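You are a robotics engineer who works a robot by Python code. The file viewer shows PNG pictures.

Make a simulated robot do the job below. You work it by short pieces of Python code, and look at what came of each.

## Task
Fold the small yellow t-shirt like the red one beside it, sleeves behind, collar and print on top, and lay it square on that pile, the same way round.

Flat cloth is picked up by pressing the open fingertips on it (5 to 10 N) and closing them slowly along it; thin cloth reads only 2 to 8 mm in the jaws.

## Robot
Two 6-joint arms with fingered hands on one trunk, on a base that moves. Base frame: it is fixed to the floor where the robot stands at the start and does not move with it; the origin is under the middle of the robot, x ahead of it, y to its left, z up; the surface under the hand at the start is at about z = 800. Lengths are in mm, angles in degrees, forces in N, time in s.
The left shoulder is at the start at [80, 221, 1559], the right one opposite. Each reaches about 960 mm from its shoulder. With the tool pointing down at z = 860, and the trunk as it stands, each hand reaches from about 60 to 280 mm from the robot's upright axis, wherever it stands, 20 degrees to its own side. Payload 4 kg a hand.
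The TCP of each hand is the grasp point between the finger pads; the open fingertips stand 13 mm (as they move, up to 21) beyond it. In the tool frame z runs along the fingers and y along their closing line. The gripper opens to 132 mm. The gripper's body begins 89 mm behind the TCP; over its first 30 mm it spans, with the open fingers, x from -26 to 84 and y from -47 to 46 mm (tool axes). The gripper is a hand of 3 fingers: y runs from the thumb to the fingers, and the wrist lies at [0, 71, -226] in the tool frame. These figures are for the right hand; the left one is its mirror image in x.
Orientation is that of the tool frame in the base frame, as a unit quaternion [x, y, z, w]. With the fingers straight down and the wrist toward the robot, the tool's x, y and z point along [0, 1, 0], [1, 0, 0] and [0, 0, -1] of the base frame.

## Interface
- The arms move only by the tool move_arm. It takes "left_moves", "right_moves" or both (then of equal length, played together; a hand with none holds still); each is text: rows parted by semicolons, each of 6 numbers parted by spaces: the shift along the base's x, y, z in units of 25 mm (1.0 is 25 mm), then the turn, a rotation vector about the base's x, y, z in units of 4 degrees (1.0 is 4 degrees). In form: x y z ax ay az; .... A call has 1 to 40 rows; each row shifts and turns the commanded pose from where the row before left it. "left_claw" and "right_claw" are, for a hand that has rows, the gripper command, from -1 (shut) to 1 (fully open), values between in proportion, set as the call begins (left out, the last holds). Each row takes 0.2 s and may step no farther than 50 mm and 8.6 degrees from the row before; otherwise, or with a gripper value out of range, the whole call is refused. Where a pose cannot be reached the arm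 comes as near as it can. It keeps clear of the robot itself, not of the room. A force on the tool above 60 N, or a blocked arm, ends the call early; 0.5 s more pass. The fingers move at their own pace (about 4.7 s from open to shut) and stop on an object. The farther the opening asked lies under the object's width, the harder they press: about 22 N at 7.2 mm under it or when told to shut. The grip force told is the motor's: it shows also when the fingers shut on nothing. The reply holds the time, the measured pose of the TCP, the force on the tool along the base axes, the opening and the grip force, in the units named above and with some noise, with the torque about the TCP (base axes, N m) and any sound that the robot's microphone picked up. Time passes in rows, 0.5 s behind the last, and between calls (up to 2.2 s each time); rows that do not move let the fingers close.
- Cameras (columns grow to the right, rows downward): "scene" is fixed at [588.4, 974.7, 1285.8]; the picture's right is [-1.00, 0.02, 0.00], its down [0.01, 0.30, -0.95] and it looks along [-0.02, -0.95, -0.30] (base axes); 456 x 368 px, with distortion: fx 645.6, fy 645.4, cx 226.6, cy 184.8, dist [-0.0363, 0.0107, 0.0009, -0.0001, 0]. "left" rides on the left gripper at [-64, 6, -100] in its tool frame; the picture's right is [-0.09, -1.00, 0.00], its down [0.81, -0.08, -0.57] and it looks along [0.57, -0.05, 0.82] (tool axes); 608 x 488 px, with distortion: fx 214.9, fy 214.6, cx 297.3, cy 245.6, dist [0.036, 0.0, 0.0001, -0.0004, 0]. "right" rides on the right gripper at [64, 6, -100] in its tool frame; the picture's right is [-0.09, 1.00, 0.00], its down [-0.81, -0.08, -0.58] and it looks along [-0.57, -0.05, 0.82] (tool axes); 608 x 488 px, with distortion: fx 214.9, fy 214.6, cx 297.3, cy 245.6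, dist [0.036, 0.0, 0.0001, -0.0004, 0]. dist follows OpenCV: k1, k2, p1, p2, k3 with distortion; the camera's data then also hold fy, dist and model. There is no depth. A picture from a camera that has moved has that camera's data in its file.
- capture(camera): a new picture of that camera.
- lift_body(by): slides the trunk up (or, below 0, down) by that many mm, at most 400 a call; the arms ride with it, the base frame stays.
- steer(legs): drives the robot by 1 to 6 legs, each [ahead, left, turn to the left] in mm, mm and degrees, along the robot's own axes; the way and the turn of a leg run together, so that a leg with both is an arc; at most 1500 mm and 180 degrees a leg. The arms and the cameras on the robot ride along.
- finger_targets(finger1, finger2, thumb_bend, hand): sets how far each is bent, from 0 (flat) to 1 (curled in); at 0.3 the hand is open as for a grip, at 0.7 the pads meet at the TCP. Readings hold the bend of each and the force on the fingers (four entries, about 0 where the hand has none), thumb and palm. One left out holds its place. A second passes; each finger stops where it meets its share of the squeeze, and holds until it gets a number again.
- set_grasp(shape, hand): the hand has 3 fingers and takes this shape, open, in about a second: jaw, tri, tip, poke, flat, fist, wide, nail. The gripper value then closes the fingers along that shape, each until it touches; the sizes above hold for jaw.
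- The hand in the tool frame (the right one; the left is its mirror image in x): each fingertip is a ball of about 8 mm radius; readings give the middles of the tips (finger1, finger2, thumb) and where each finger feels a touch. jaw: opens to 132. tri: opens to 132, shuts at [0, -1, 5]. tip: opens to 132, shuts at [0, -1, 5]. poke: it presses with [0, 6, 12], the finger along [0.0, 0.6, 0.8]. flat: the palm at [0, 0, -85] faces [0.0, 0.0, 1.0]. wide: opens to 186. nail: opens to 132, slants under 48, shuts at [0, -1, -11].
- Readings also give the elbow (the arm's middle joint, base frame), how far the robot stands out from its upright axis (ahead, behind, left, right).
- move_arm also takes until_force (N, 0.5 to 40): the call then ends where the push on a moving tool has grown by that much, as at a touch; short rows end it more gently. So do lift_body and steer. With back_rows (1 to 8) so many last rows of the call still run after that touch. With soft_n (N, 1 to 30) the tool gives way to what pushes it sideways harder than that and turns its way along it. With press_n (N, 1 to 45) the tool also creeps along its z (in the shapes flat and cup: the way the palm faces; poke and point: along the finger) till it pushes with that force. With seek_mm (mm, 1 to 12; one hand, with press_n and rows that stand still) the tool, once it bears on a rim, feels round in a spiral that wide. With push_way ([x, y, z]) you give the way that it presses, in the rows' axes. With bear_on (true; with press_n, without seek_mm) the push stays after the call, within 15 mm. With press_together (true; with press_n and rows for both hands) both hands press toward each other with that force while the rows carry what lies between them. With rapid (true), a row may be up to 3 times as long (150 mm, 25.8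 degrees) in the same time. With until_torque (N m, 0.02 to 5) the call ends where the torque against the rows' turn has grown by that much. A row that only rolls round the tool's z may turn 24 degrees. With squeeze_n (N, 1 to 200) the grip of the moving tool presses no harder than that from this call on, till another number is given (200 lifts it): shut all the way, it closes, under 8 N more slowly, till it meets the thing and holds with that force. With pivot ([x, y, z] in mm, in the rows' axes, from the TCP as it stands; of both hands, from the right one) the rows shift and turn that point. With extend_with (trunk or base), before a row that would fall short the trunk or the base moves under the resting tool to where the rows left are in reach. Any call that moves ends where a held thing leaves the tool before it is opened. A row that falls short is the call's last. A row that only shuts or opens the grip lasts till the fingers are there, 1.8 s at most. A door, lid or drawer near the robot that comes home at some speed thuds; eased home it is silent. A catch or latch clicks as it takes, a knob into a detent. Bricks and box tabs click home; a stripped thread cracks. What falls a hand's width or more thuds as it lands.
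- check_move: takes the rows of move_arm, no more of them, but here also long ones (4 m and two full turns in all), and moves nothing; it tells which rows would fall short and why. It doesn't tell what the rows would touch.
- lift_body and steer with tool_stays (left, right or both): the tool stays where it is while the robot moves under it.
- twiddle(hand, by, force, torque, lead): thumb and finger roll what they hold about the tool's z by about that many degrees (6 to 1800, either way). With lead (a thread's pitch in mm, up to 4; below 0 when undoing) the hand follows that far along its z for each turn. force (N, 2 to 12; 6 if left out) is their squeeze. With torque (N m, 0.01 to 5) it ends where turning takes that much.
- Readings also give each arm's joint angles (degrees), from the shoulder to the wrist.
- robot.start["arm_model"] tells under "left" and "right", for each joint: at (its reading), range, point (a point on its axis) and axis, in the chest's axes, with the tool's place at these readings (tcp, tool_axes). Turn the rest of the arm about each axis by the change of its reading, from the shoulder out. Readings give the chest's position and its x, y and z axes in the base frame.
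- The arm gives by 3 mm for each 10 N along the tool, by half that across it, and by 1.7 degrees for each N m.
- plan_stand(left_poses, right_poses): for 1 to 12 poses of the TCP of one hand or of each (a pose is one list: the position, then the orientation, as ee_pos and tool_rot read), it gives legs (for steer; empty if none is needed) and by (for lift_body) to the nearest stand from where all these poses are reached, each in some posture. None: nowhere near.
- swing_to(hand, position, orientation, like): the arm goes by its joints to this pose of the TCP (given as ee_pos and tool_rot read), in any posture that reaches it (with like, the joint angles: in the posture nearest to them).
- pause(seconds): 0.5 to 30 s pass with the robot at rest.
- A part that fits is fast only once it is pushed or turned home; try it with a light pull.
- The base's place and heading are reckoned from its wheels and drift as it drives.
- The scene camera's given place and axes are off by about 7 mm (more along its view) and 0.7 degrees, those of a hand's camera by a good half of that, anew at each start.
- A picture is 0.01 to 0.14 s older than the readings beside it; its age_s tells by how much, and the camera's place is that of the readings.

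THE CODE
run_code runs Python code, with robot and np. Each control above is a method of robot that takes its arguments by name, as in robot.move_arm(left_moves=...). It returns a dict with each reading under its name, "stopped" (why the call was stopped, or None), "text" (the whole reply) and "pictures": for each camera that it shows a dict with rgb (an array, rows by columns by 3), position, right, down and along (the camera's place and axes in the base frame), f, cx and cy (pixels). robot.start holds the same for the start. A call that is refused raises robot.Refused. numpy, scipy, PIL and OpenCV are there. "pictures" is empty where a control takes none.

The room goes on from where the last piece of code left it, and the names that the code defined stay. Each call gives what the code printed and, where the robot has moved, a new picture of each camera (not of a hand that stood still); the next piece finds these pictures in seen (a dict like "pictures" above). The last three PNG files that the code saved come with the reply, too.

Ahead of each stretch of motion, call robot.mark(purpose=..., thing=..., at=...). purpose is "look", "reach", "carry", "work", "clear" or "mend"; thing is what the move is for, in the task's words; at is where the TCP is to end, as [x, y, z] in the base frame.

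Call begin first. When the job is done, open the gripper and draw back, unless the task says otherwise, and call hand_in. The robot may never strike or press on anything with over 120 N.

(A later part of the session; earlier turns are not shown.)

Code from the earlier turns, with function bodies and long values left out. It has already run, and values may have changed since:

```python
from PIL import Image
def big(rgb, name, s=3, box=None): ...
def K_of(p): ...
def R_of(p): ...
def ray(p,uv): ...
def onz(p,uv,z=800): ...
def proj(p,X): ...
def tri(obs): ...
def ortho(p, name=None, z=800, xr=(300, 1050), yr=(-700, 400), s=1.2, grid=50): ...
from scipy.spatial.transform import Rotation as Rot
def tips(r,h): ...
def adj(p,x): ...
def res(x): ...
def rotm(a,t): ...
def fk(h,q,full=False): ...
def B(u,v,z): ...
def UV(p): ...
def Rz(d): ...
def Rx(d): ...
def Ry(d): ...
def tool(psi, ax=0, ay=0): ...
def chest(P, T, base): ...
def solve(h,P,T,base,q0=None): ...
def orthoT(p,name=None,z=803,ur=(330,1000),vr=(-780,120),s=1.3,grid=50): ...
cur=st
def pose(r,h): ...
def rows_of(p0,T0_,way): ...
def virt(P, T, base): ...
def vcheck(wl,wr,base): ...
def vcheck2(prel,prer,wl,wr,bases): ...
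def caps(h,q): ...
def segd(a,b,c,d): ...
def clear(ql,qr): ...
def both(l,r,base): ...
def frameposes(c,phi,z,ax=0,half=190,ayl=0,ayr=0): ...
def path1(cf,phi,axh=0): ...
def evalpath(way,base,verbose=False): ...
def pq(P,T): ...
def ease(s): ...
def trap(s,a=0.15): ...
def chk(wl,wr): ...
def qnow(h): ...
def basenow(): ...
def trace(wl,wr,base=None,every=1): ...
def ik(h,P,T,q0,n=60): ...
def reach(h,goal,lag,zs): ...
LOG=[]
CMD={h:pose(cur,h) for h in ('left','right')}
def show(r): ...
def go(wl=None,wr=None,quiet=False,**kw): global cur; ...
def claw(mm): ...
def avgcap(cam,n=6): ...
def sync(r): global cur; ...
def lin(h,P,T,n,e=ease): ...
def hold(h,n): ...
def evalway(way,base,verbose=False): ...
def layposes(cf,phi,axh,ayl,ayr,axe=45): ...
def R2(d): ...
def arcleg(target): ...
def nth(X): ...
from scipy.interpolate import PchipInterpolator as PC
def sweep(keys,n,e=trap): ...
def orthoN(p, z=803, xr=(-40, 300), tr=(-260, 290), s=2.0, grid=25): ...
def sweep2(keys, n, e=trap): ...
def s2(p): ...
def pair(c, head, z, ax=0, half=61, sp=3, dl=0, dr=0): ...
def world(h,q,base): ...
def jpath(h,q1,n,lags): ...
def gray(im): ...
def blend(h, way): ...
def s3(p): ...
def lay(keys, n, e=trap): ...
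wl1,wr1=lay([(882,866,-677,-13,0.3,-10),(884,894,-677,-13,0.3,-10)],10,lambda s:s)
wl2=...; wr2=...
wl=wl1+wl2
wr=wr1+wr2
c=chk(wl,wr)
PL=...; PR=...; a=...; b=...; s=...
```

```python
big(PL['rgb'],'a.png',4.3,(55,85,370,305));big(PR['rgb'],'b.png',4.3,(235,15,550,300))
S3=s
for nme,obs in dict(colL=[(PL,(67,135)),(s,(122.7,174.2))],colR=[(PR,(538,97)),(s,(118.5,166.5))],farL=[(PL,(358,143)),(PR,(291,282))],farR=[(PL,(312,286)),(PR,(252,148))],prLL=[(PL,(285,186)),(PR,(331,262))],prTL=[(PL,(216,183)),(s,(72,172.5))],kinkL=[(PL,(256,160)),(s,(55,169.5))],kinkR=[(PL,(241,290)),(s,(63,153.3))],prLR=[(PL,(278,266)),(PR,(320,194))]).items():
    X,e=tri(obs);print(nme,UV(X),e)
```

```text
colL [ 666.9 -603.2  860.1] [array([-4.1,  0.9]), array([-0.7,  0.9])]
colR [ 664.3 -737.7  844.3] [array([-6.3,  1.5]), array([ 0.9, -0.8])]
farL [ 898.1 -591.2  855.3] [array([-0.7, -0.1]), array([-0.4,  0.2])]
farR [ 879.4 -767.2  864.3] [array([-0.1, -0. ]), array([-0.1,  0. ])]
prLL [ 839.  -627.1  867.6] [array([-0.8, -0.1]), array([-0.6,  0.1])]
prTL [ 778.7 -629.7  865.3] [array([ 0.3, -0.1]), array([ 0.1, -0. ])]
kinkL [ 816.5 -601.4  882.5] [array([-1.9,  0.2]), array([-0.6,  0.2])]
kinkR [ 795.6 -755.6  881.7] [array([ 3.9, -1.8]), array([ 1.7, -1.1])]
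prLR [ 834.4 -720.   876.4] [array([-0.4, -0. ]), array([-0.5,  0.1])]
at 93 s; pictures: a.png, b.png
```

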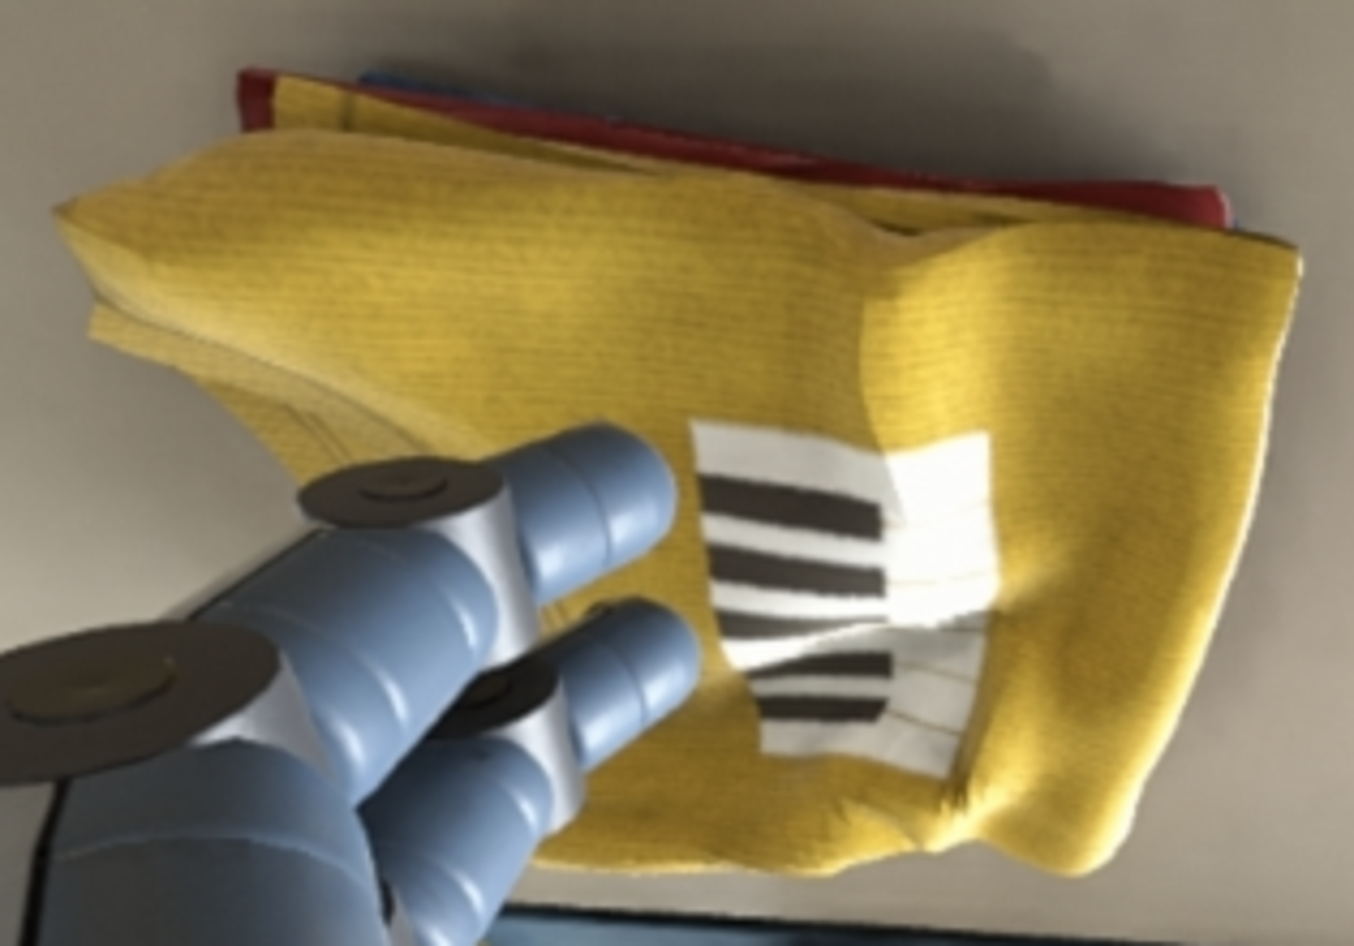

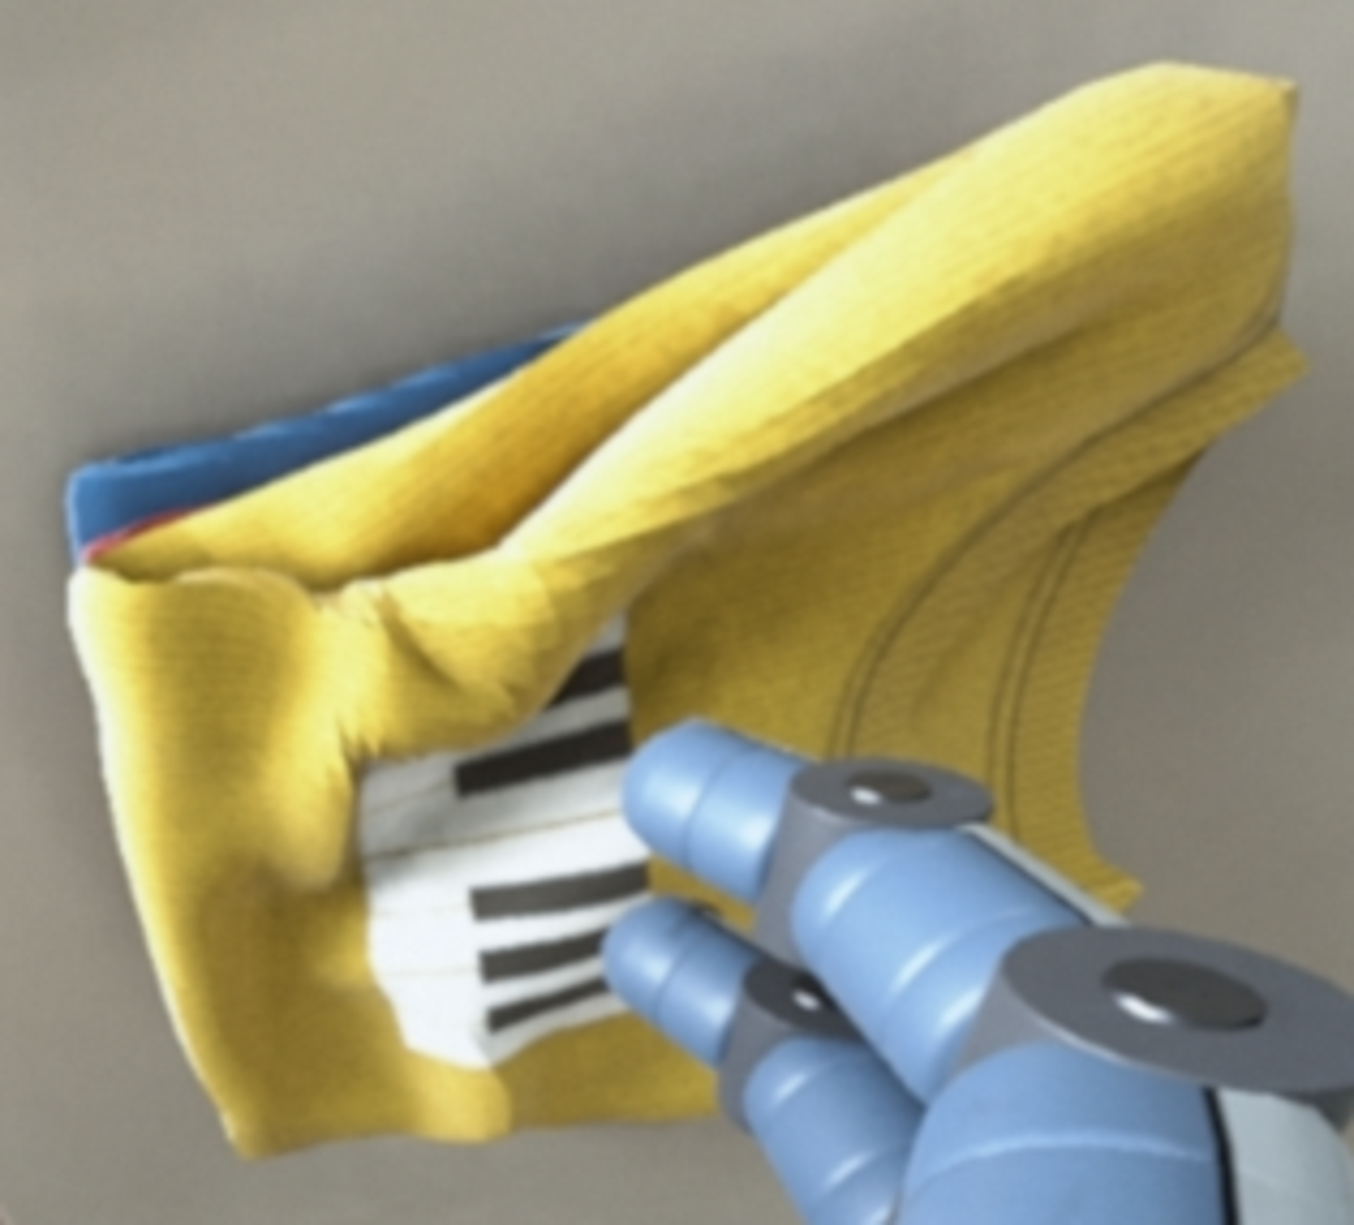

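```python
def pat(u,z,vl=-613,vr=-746,ax=0,sp=3):
    l,_=pair((u,vl),0.3,z,ax,0,sp,-1,-10);_,r=pair((u,vr),0.3,z,ax,0,sp,-1,-10);return l,r
l,r_=pat(812,915);l2,r2=pat(812,866)
def curve(h,pts,n,e=trap):
    P=np.array([CMD[h][0]]+[p for p,T in pts]);L=np.r_[0,np.cumsum(np.linalg.norm(np.diff(P,axis=0),axis=1))];f=PC(L/L[-1],P)
    Ta=CMD[h][1];rv=Rot.from_matrix(pts[-1][1]@Ta.T).as_rotvec()
    return [(f(e(i/n)),Rot.from_rotvec(rv*min(1,1.6*e(i/n))).as_matrix()@Ta) for i in range(1,n+1)]
wl=curve('left',[l,l2],10);wr=curve('right',[r_,r2],10)
trace(wl,wr,every=5);c=chk(wl,wr);print(c)
if 'every row' in c:
    robot.mark(purpose='work',thing='folded yellow t-shirt, smooth the wrinkle flat',at=[float(x) for x in pat(812,856)[0][0]])
    r=go(wl,wr,left_claw=claw(68),right_claw=claw(68))
    r=go(hold('left',6),hold('right',6),press_n=5)
    s=s3(avgcap('scene',4));PL=avgcap('left',2);PR=avgcap('right',2)
    big(s['rgb'],'c.png',8,(0,120,160,225))
```

```text
0 [ -18.   42.   77.  -13.  -81. -155.] 0 17 [ -10.   42.   76.   -3.  -79. -168.] 0 4 (28, 'wrist', 'wrist')
5 [ -20.   35.   81.  -16.  -80. -153.] 0 19 [ -10.   35.   82.   -5.  -78. -169.] 0 3 (24, 'wrist', 'wrist')
9 [ -20.   33.   78.  -16.  -75. -151.] 0 21 [ -10.   33.   79.   -5.  -72. -168.] 0 4 (24, 'wrist', 'wrist')
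every row is in reach
left uvz [ 811.9 -612.6  866.6] F [-0.4 -0.2  2.2] open 68.3 grip 0.1 ff [0.0, 0.0, 0.0, 0.0, 0.1, 0.0] tips [[-11.7, 41.5, 5.5], [11.7, 42.5, 4.7], [0.3, -42.8, 4.0]] q [-20.3, 33.2, 0.0, 78.8, -16.3, -74.8, -151.4]
right uvz [ 811.4 -746.3  866.9] F [-0.   0.4  1.3] open 67.2 grip 0.0 ff [0.1, 0.0, 0.1, 0.0, 0.1, 0.0] tips [[12.3, 42.5, 5.2], [-12.3, 42.1, 5.1], [0.9, -42.8, 4.6]] q [-10.1, 32.4, 0.0, 80.2, -5.0, -72.7, -168.0]
t 95.3 stopped None base [231.8, -491.6, 2.5] chest [234.7, -493.0, 1294.0] out [780.0, 290.0, 310.0, 300.0] []
left uvz [ 811.4 -613.1  864.1] F [-0.3 -0.4  4. ] open 68.0 grip 0.0 ff [0.0, 0.0, 0.0, 0.0, 0.0, 0.1] tips [[-11.7, 41.5, 5.5], [11.7, 42.5, 4.7], [0.3, -42.8, 4.0]] q [-20.3, 33.1, 0.0, 78.5, -16.3, -74.5, -151.2]
right uvz [ 811.3 -746.   864.7] F [-0.1 -0.4  3.4] open 67.7 grip 0.0 ff [0.0, 0.0, 0.1, 0.0, 0.0, 0.0] tips [[12.3, 42.5, 5.2], [-12.3, 42.1, 5.1], [0.9, -42.8, 4.6]] q [-10.1, 32.4, 0.0, 79.8, -5.0, -72.4, -168.0]
t 96.9 stopped None base [231.8, -491.6, 2.5] chest [234.3, -493.0, 1294.0] out [780.0, 290.0, 310.0, 300.0] []
at 97 s; pictures: scene, right, left, c.png
```

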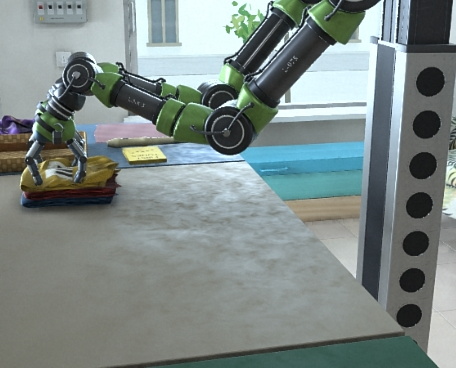

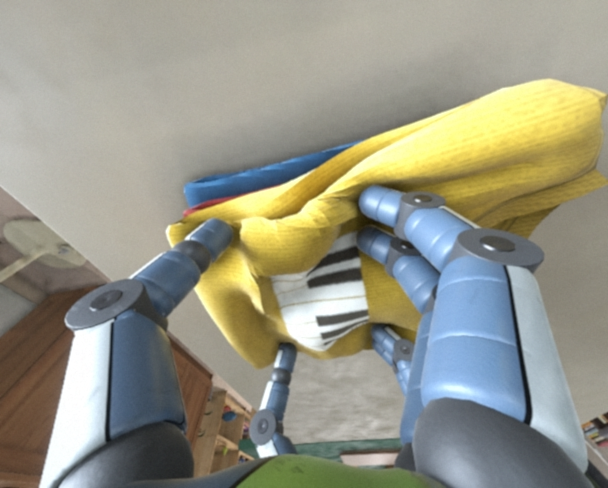

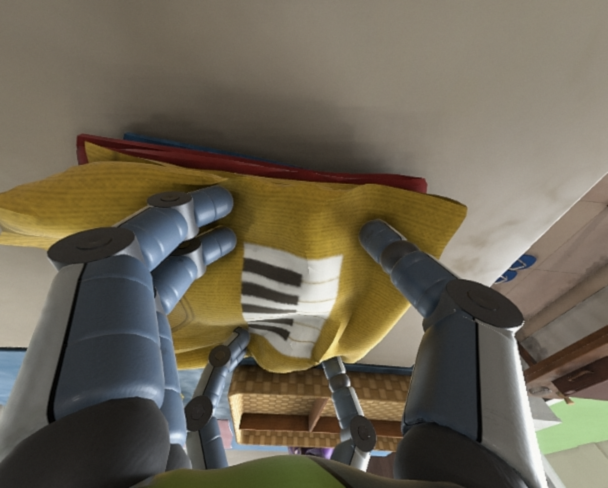

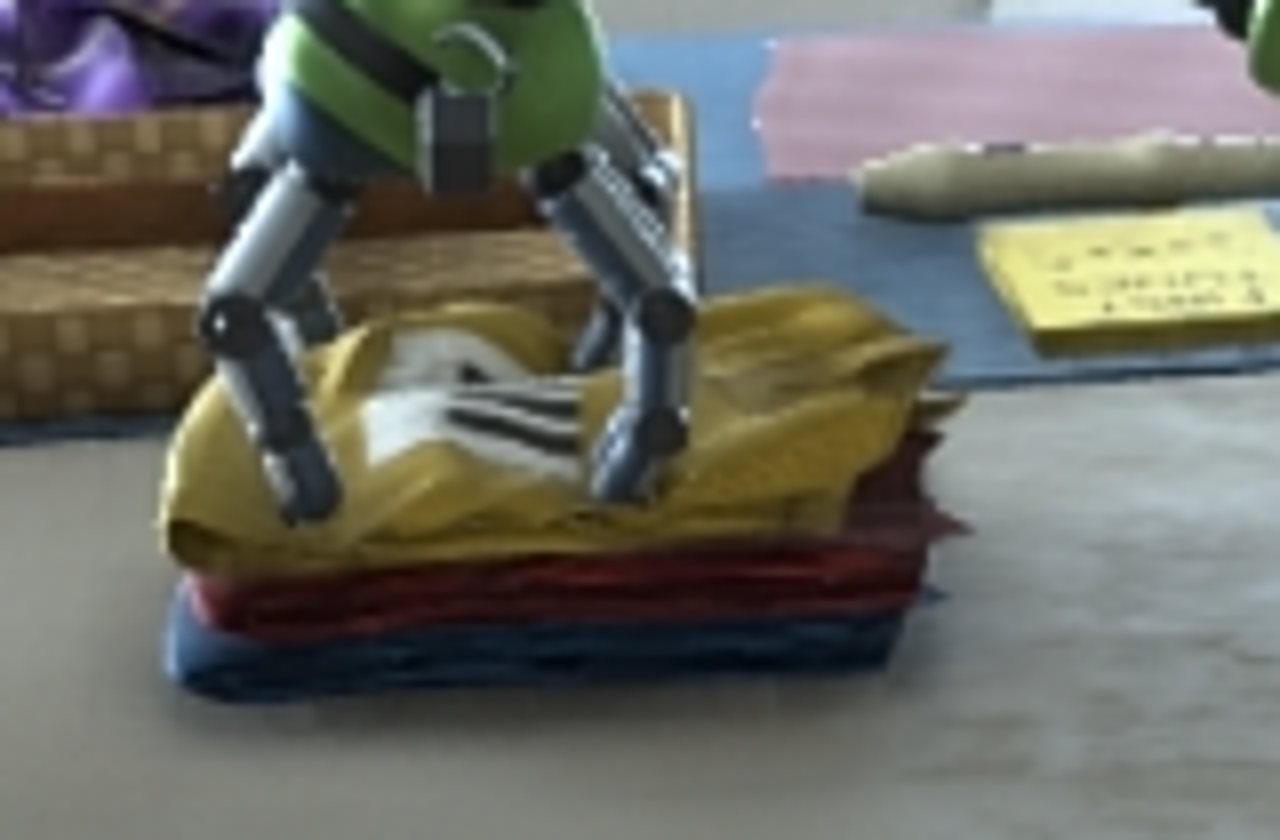

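```python
r=go(hold('left',6),hold('right',6),press_n=4,left_claw=claw(81),right_claw=claw(92))
s=s3(avgcap('scene',4));PL=avgcap('left',2);PR=avgcap('right',2)
big(s['rgb'],'c.png',8,(0,120,160,225))
```

```text
left uvz [ 811.  -613.3  863. ] F [-1.3  0.1  3.8] open 61.8 grip 0.5 ff [0.0, 0.0, 0.0, 0.1, 0.0, 0.1] tips [[-11.7, 38.6, 4.7], [12.4, 38.6, 5.1], [-0.4, -40.2, 3.8]] q [-20.3, 33.1, 0.0, 78.2, -16.3, -74.3, -151.2]
right uvz [ 810.6 -745.5  863.3] F [-2.1  0.3  3.8] open 44.8 grip 0.6 ff [0.0, 0.0, 0.0, 0.1, 0.0, 0.0] tips [[11.7, 31.7, 5.8], [-12.0, 30.6, 5.0], [-1.0, -31.5, 3.7]] q [-10.2, 32.4, 0.0, 79.5, -5.0, -72.3, -167.9]
t 99.3 stopped None base [231.8, -491.6, 2.5] chest [233.6, -492.9, 1294.0] out [780.0, 290.0, 310.0, 300.0] []
at 99 s; pictures: scene, right, left, c.png
```

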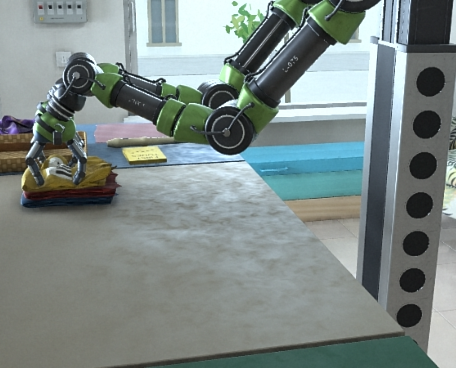

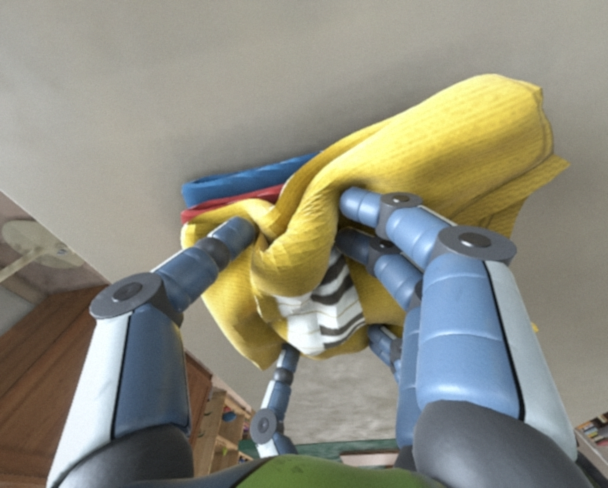

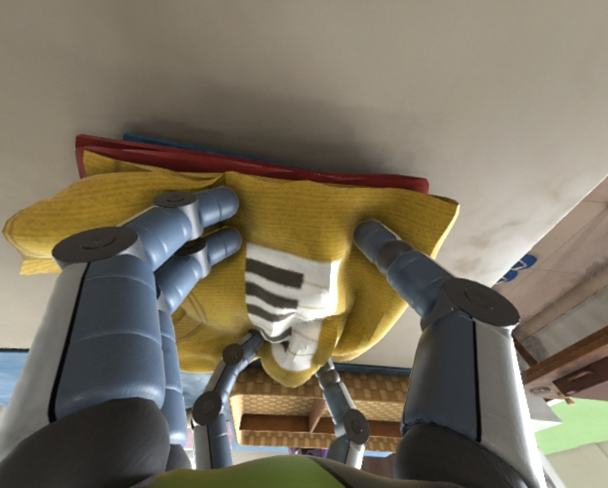

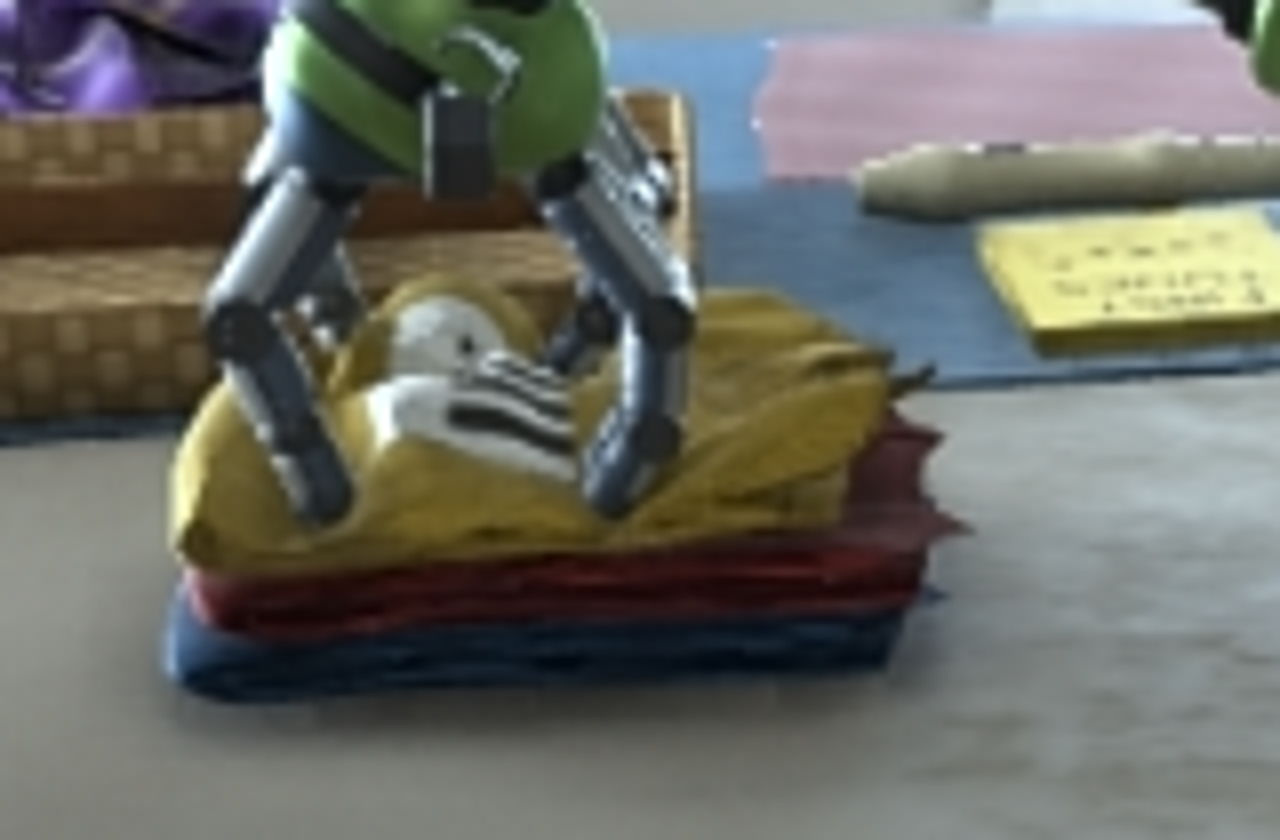

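```python
print(cur['text'])
print(claw(81),claw(92),claw(68))
for r in LOG[-4:]: print(r['clock'],r['left_bend'],r['right_bend'],r['left_opening'],r['right_opening'])
q=robot.capture(camera='right');print({k:q[k] for k in q if 'opening' in k or 'bend' in k or k=='clock'})
```

```text
clock: 99.3
left_ee_pos: [917.0, -439.3, 863.0]
left_tool_rot: [0.771, -0.637, 0.022, 0.017]
left_contact_force: [-1.3, -0.2, 3.8]
left_mean force: [-1.04, -0.1, 3.27]
left_torque: [-0.04, 0.07, -0.01]
left_opening: 61.8
left_gripper_force: 0.5
left_shape: jaw
left_bend: [0.51, 0.51, 0.51]
left_finger forces: [0.0, 0.0, 0.0, 0.1, 0.0, 0.1]
left_fingertips: [[-11.7, 38.6, 4.7], [12.4, 38.6, 5.1], [-0.4, -40.2, 3.8]]
left_joint angles: [-20.3, 33.1, 0.0, 78.2, -16.3, -74.3, -151.2]
left_elbow: [526.0, -340.0, 1001.0]
right_ee_pos: [943.0, -568.9, 863.3]
right_tool_rot: [0.718, -0.696, -0.021, -0.017]
right_contact_force: [-2.1, -0.1, 3.8]
right_mean force: [-1.91, -0.23, 3.67]
right_torque: [0.0, 0.11, -0.02]
right_opening: 44.8
right_gripper_force: 0.6
right_shape: jaw
right_bend: [0.56, 0.57, 0.57]
right_finger forces: [0.0, 0.0, 0.0, 0.1, 0.0, 0.0]
right_fingertips: [[11.7, 31.7, 5.8], [-12.0, 30.6, 5.0], [-1.0, -31.5, 3.7]]
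right_joint angles: [-10.2, 32.4, 0.0, 79.5, -5.0, -72.3, -167.9]
right_elbow: [549.0, -657.0, 998.0]
left joints allow a turn about the tool's z of: [20.0, -120.0]
right joints allow a turn about the tool's z of: [130.0, 0.0]
trunk travel left (down, up): [-547.0, 293.0]
robot x, y, heading: [231.8, -491.6, 2.5]
stands out: [780.0, 290.0, 310.0, 300.0]
chest position: [233.6, -492.9, 1294.0]
chest axes: [[0.9988, 0.048, -0.0022], [-0.048, 0.9988, 0.0002], [0.0022, -0.0001, 1.0]]
0.2272727272727273 0.39393939393939403 0.030303030303030276
92.7 [0.43, 0.43, 0.43] [0.43, 0.43, 0.42] 89.1 90.7
95.3 [0.49, 0.49, 0.49] [0.5, 0.5, 0.5] 68.3 67.2
96.9 [0.49, 0.49, 0.49] [0.5, 0.5, 0.49] 68.0 67.7
99.3 [0.51, 0.51, 0.51] [0.56, 0.57, 0.57] 61.8 44.8
{}
at 99 s; pictures: none, as the robot has not moved
```

```python
robot.mark(purpose='mend',thing='folded yellow t-shirt, spread the raised wrinkle with a lighter touch',at=[float(x) for x in pat(812,867)[0][0]])
up=np.array([0,0,4.5])
wl=lin('left',CMD['left'][0]+up,CMD['left'][1],2);wr=lin('right',CMD['right'][0]+up,CMD['right'][1],2)
wl+= [wl[-1]]*8;wr+=[wr[-1]]*8
r=go(wl,wr,left_claw=claw(81),right_claw=claw(92))
s=s3(avgcap('scene',4));PL=avgcap('left',2);PR=avgcap('right',2)
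big(s['rgb'],'c.png',8,(0,120,160,225))
```

```text
left uvz [ 811.7 -613.1  866.2] F [-0.4  0.1  0.5] open 60.8 grip 0.0 ff [0.1, 0.1, 0.0, 0.0, 0.0, 0.1] tips [[-11.7, 38.6, 4.7], [12.4, 36.8, 5.2], [-0.4, -40.2, 3.8]] q [-20.3, 33.1, 0.0, 78.8, -16.3, -74.8, -151.4]
right uvz [ 811.7 -745.8  866.3] F [-0.5  0.3  0.8] open 43.5 grip 1.1 ff [0.0, 0.1, 0.1, 0.1, 0.0, 0.1] tips [[12.1, 29.6, 4.8], [-11.2, 29.5, 5.5], [-1.0, -31.5, 3.7]] q [-10.2, 32.5, 0.0, 80.1, -5.0, -72.6, -168.0]
t 101.4 stopped None base [231.8, -491.6, 2.5] chest [234.9, -493.0, 1294.0] out [780.0, 290.0, 310.0, 300.0] []
at 101 s; pictures: scene, right, left, c.png
```

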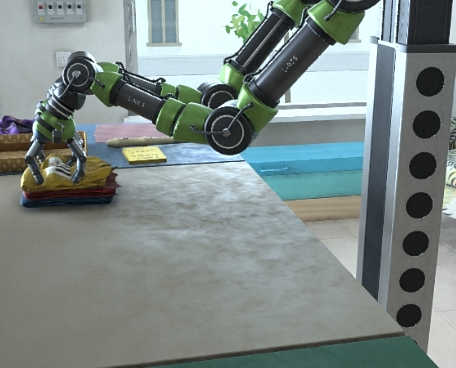

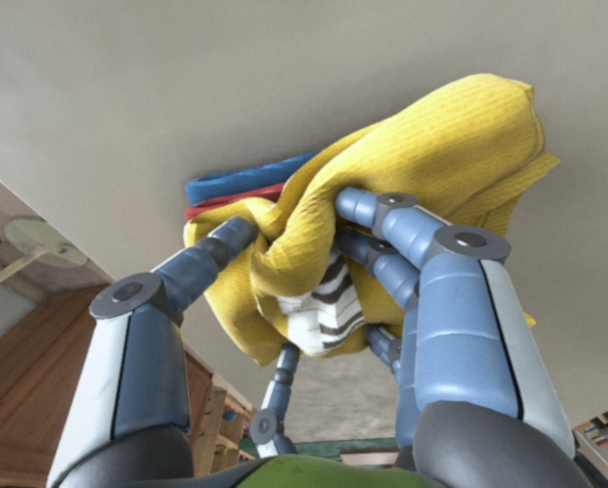

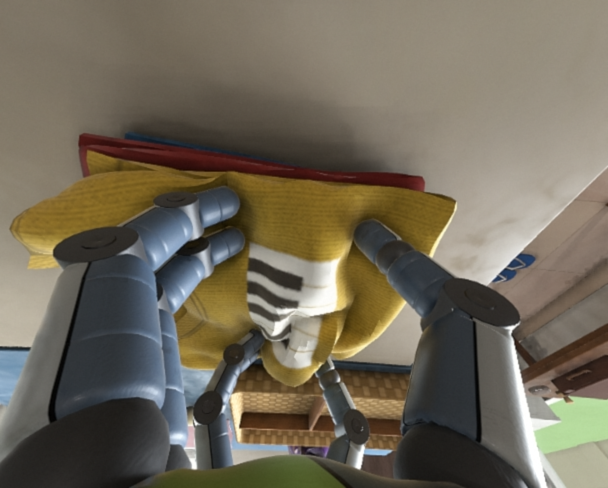

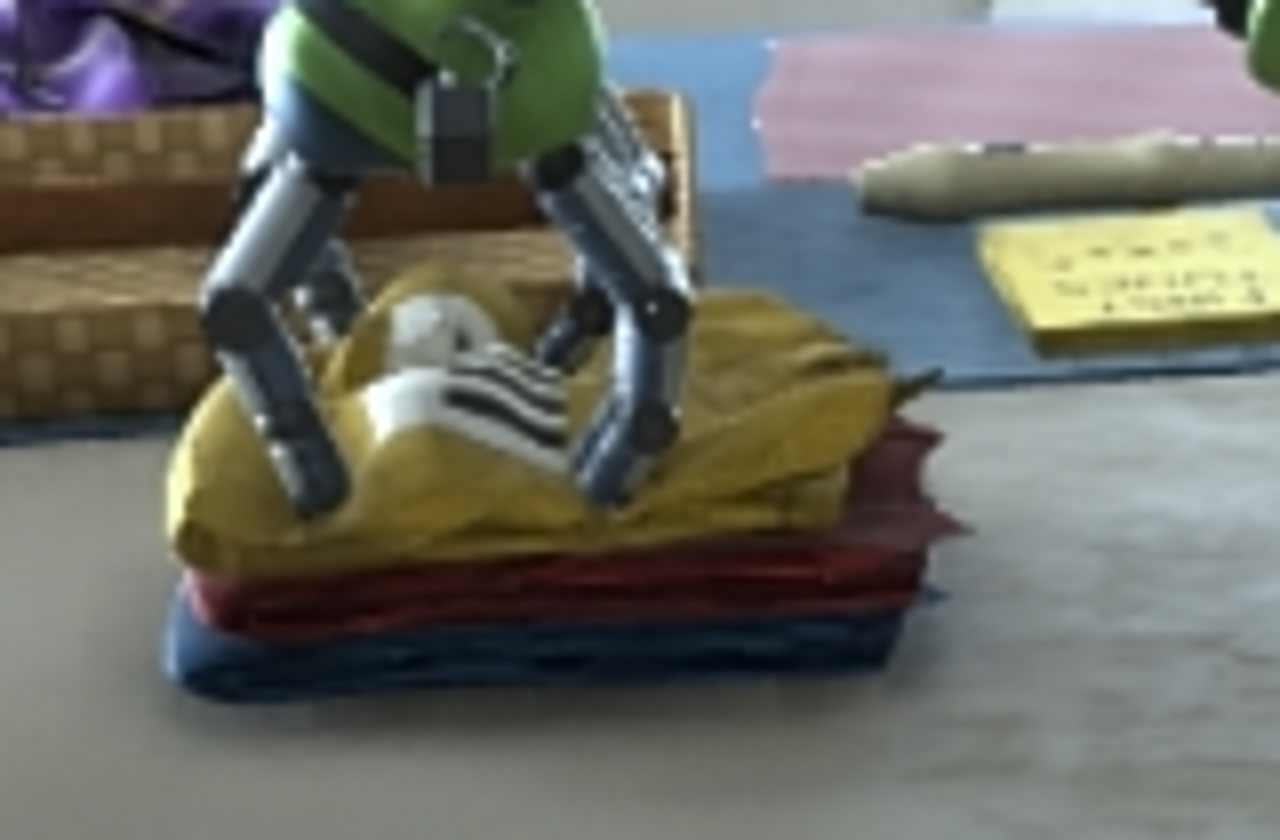

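```python
r=robot.finger_targets(finger1=0.425,finger2=0.425,thumb_bend=0.425,hand='right');cur=r;LOG.append(r);show(r);print(r['right_bend'])
s=s3(avgcap('scene',4));big(s['rgb'],'c.png',8,(0,120,160,225))
```

```text
left uvz [ 811.7 -613.1  866.1] F [-0.5 -0.1  0.5] open 60.8 grip 0.7 ff [0.0, 0.1, 0.0, 0.0, 0.0, 0.0] tips [[-11.7, 38.6, 4.7], [12.4, 36.8, 5.2], [-0.4, -40.2, 3.8]] q [-20.4, 33.1, 0.0, 78.8, -16.3, -74.8, -151.4]
right uvz [ 812.  -745.9  866.3] F [ 0.4 -0.2  0.8] open 93.1 grip 0.0 ff [0.0, 0.0, 0.1, 0.1, 0.0, 0.0] tips [[11.8, 51.9, 4.5], [-11.6, 53.5, 6.5], [-1.0, -53.6, 5.3]] q [-10.2, 32.5, 0.0, 80.0, -5.0, -72.6, -168.0]
t 102.3 stopped None base [231.9, -491.6, 2.5] chest [235.0, -493.0, 1294.0] out [790.0, 290.0, 310.0, 300.0] []
[0.43, 0.42, 0.41]
at 102 s; pictures: scene, right, c.png
```

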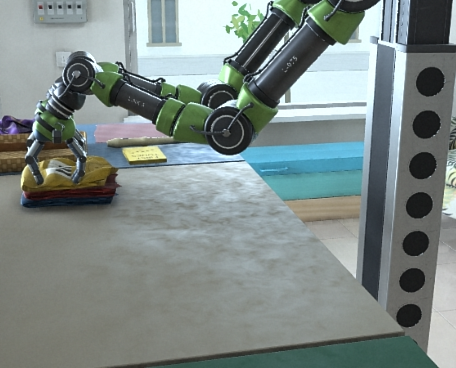

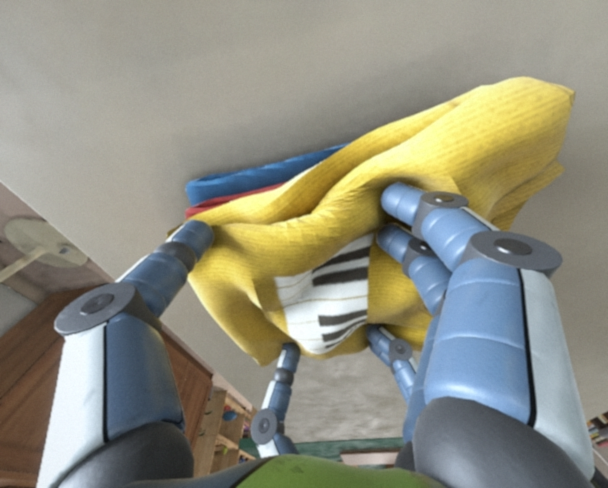

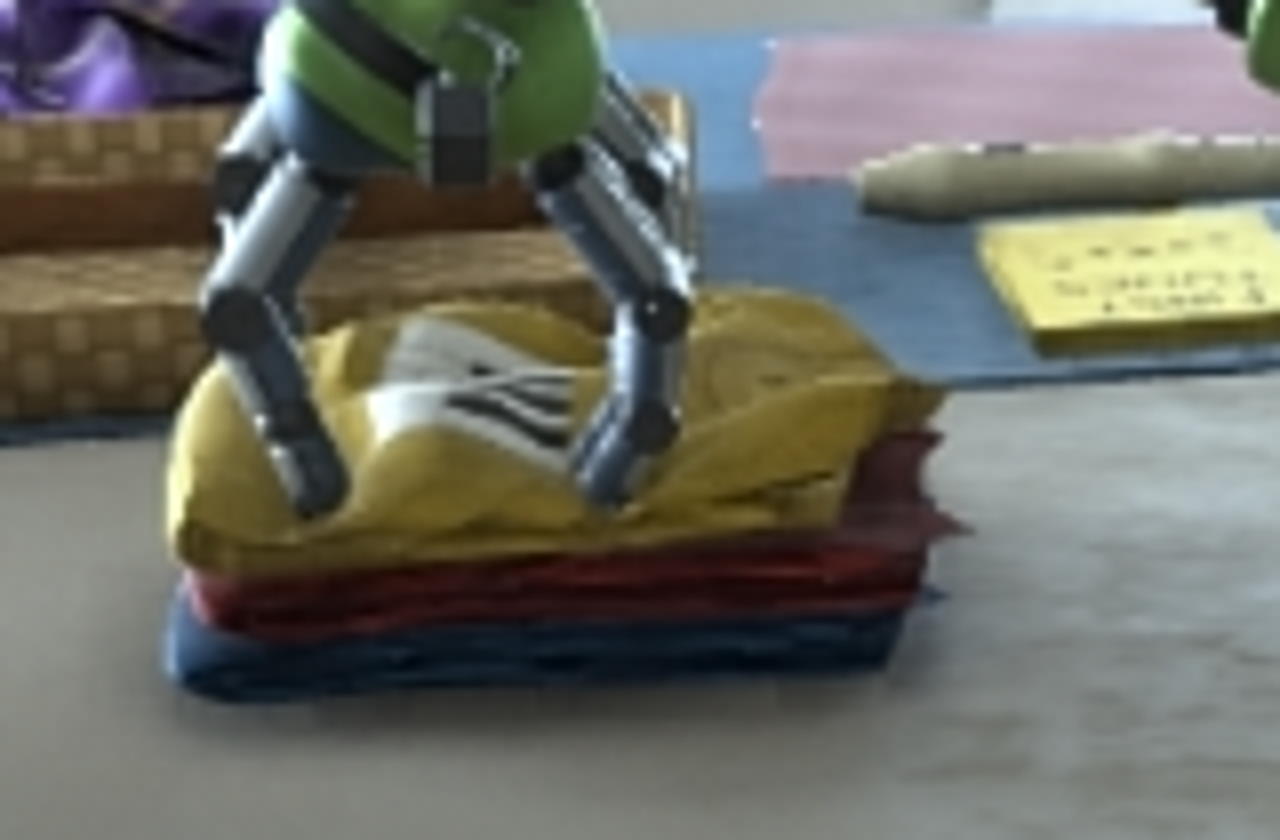

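```python
r=robot.finger_targets(finger1=0.425,finger2=0.425,thumb_bend=0.425,hand='left');cur=r;LOG.append(r);show(r);print(r['left_bend'])
s=s3(avgcap('scene',4));big(s['rgb'],'c.png',8,(0,120,160,225))
PL=avgcap('left',2);PR=avgcap('right',2)
big(PL['rgb'],'a.png',2.5,(0,100,520,400));big(PR['rgb'],'b.png',2.8,(140,50,608,400))
```

```text
left uvz [ 811.9 -613.1  866.2] F [0.5 0.1 0.8] open 93.6 grip 0.0 ff [0.1, 0.0, 0.1, 0.0, 0.1, 0.0] tips [[-12.0, 54.2, 4.4], [11.1, 53.1, 6.5], [-0.3, -54.0, 4.1]] q [-20.3, 33.1, 0.0, 78.8, -16.3, -74.8, -151.4]
right uvz [ 811.9 -745.8  866.3] F [ 0.5 -0.2  0.6] open 93.6 grip 0.0 ff [0.1, 0.1, 0.0, 0.0, 0.0, 0.1] tips [[11.8, 51.9, 4.5], [-12.3, 53.0, 6.1], [-0.2, -55.5, 4.8]] q [-10.2, 32.5, 0.0, 80.1, -5.0, -72.6, -168.0]
t 103.2 stopped None base [231.9, -491.6, 2.5] chest [235.1, -492.9, 1294.0] out [790.0, 290.0, 310.0, 300.0] []
[0.42, 0.43, 0.43]
at 103 s; pictures: scene, left, c.png, a.png, b.png
```

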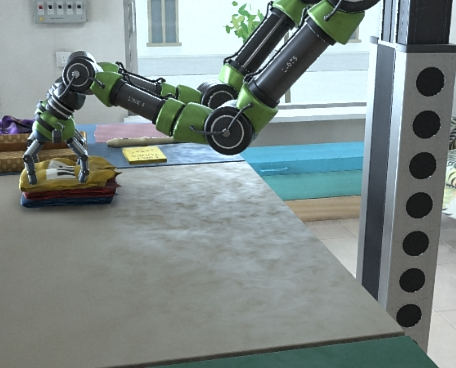

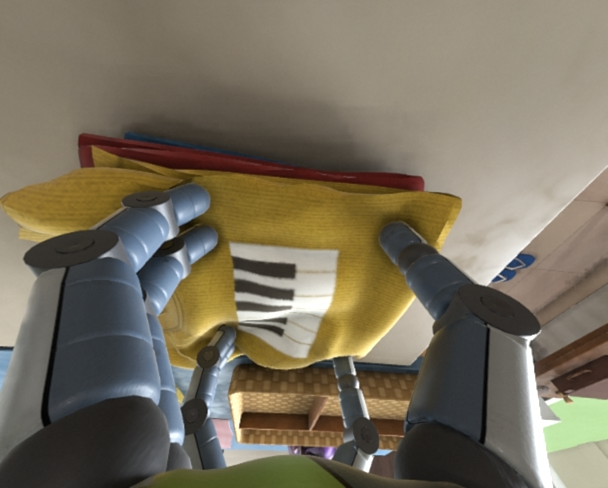

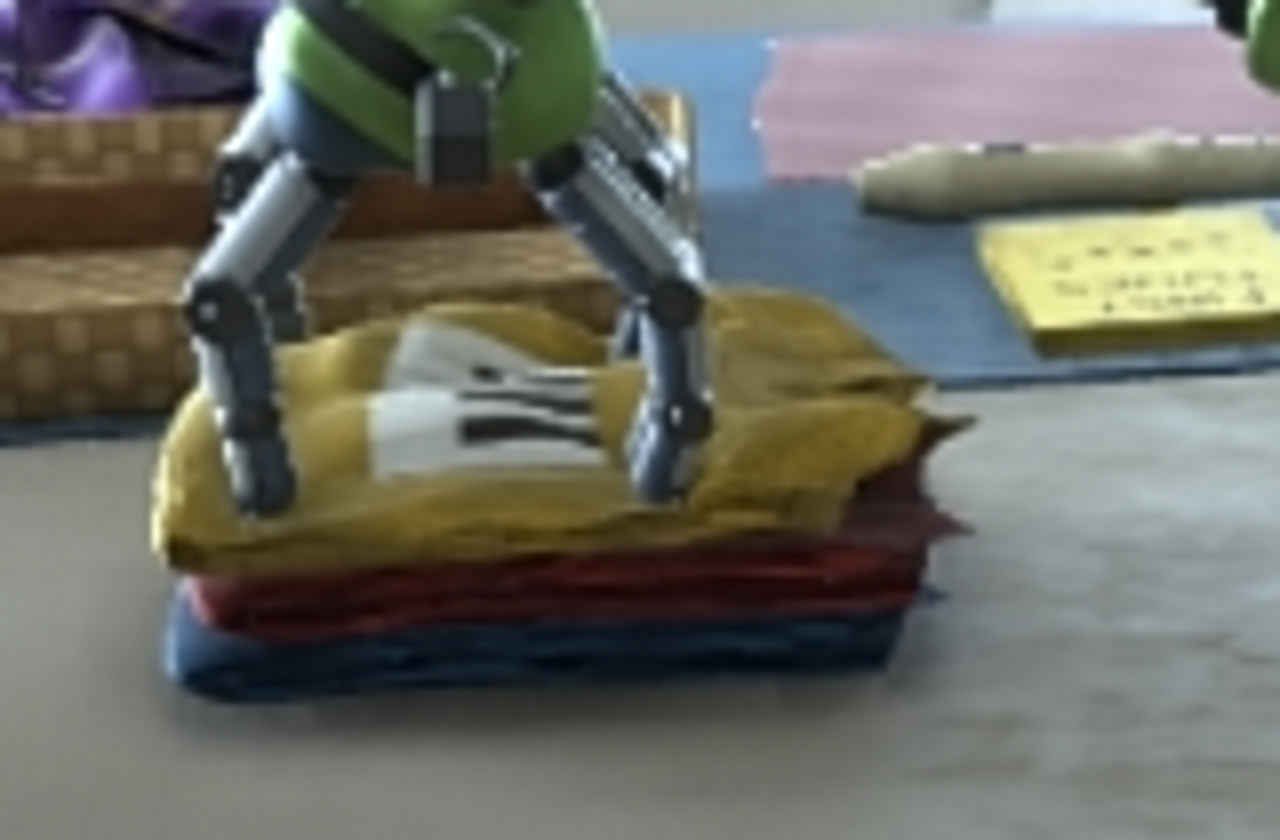

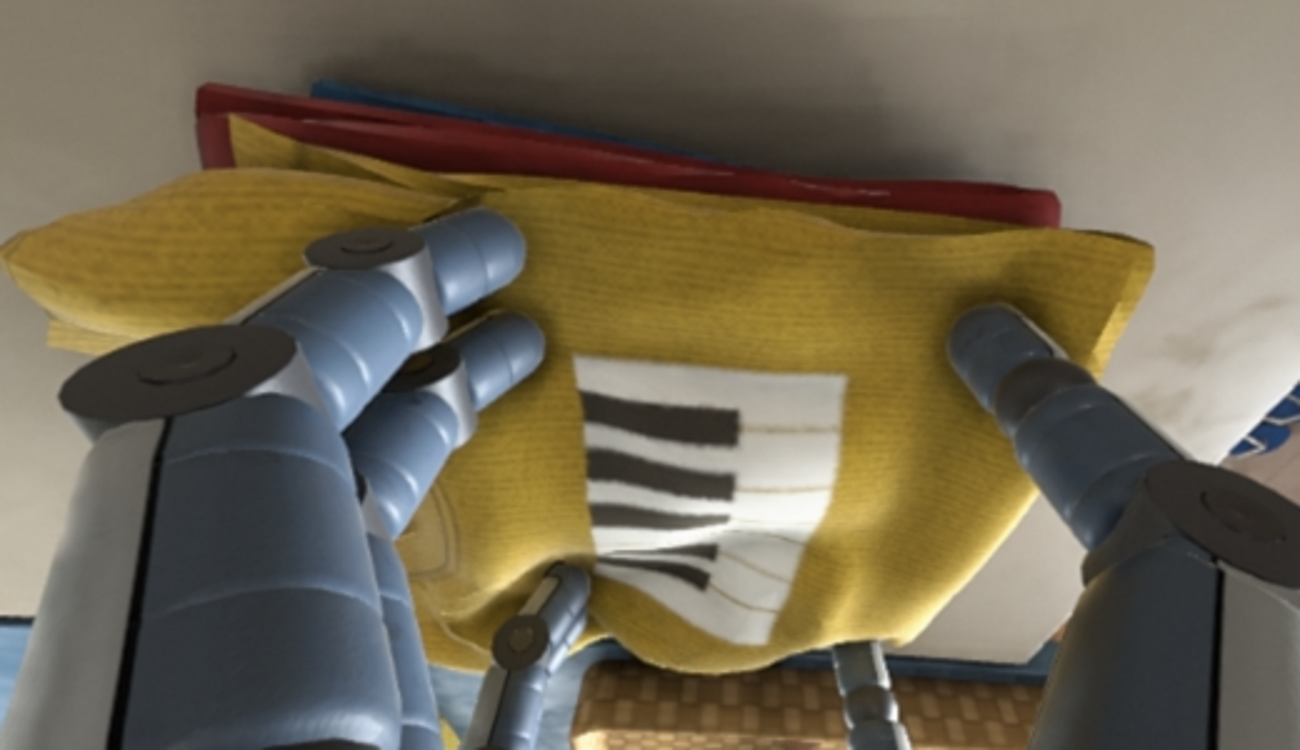

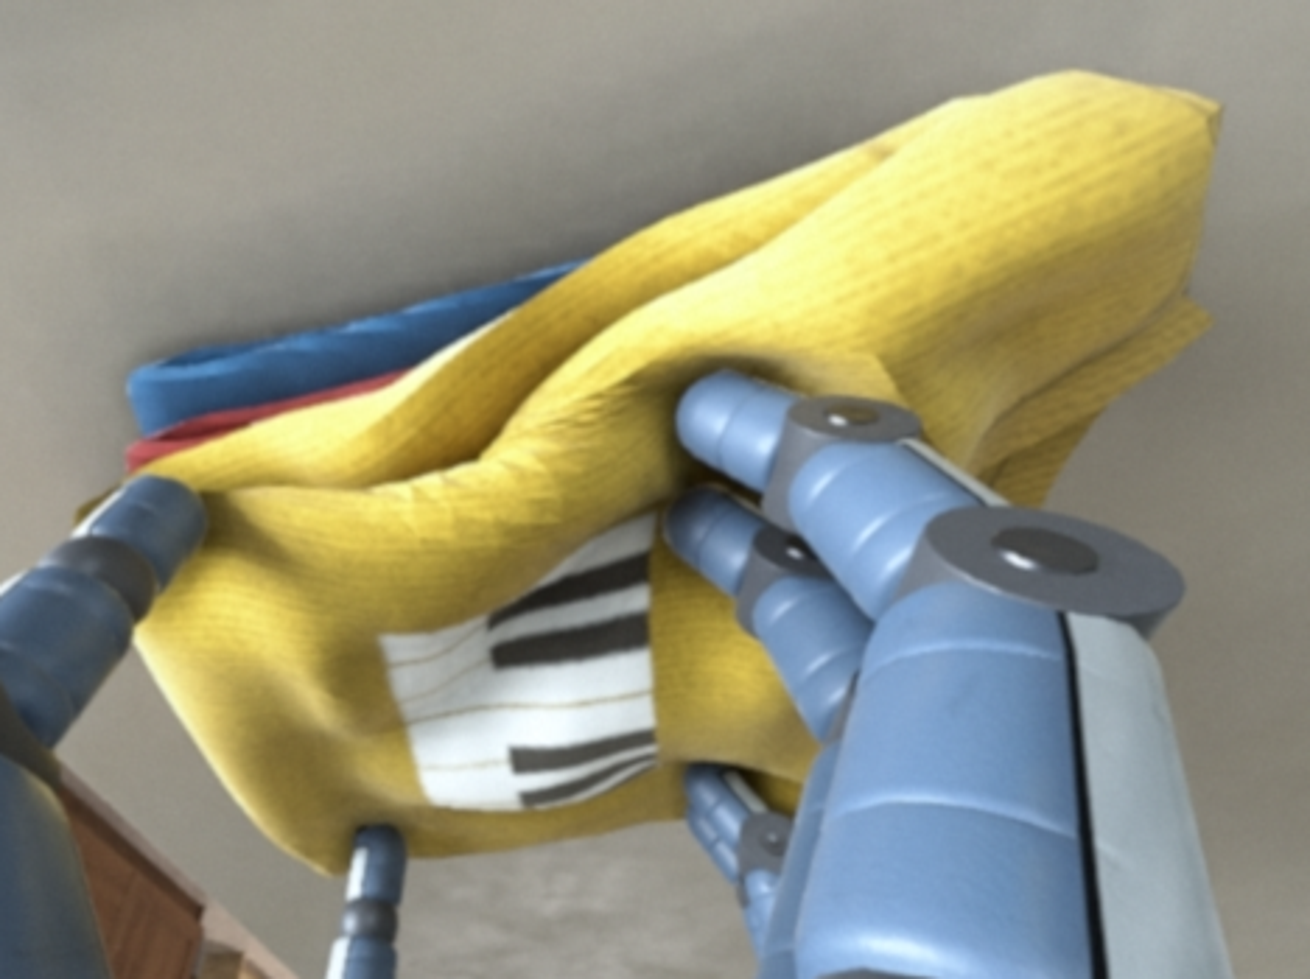

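```python
robot.mark(purpose='work',thing='folded yellow t-shirt, smooth the right side flat',at=[float(x) for x in pat(812,864)[1][0]])
r=go(None,lin('right',CMD['right'][0]+B(1,-2,-2.8),CMD['right'][1],2))
r=robot.finger_targets(finger1=0.395,finger2=0.395,thumb_bend=0.365,hand='right');cur=r;LOG.append(r);show(r);print(r['right_bend'])
s=s3(avgcap('scene',4));big(s['rgb'],'c.png',8,(0,120,160,225))
PL=avgcap('left',2);PR=avgcap('right',2)
big(PL['rgb'],'a.png',2.5,(0,100,520,400));big(PR['rgb'],'b.png',2.6,(110,50,608,400))
```

```text
left uvz [ 811.8 -613.   866.2] F [ 0.5 -0.   1. ] open 93.8 grip 0.0 ff [0.0, 0.0, 0.0, 0.0, 0.1, 0.1] tips [[-12.0, 54.2, 4.4], [11.1, 53.1, 6.5], [0.6, -55.0, 4.2]] q [-20.3, 33.1, 0.0, 78.8, -16.3, -74.8, -151.3]
right uvz [ 812.6 -746.9  864.2] F [1.  1.1 1.7] open 93.9 grip 0.0 ff [0.0, 0.1, 0.0, 0.0, 0.0, 0.0] tips [[11.2, 54.4, 4.1], [-12.3, 53.0, 6.1], [-0.2, -55.5, 4.8]] q [-10.0, 32.5, 0.0, 79.6, -4.9, -72.3, -168.1]
t 103.9 stopped None base [231.8, -491.6, 2.5] chest [235.0, -492.8, 1294.0] out [790.0, 290.0, 310.0, 300.0] []
left uvz [ 811.9 -613.1  866.2] F [0.4 0.  1. ] open 93.8 grip 0.1 ff [0.0, 0.0, 0.0, 0.0, 0.0, 0.0] tips [[-12.0, 54.2, 4.4], [11.1, 53.1, 6.5], [0.6, -55.0, 4.2]] q [-20.3, 33.1, 0.0, 78.8, -16.3, -74.8, -151.4]
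right uvz [ 812.9 -747.9  864.2] F [1.7 0.3 1.6] open 108.0 grip 0.0 ff [0.0, 0.0, 0.1, 0.0, 0.0, 0.0] tips [[12.3, 57.3, 5.4], [-12.1, 58.1, 6.3], [0.1, -65.1, 4.4]] q [-10.0, 32.6, 0.0, 79.5, -4.9, -72.3, -168.1]
t 104.9 stopped None base [231.9, -491.6, 2.5] chest [235.1, -492.9, 1294.0] out [790.0, 290.0, 310.0, 300.0] []
[0.4, 0.4, 0.36]
at 106 s; pictures: scene, right, c.png, a.png, b.png
```

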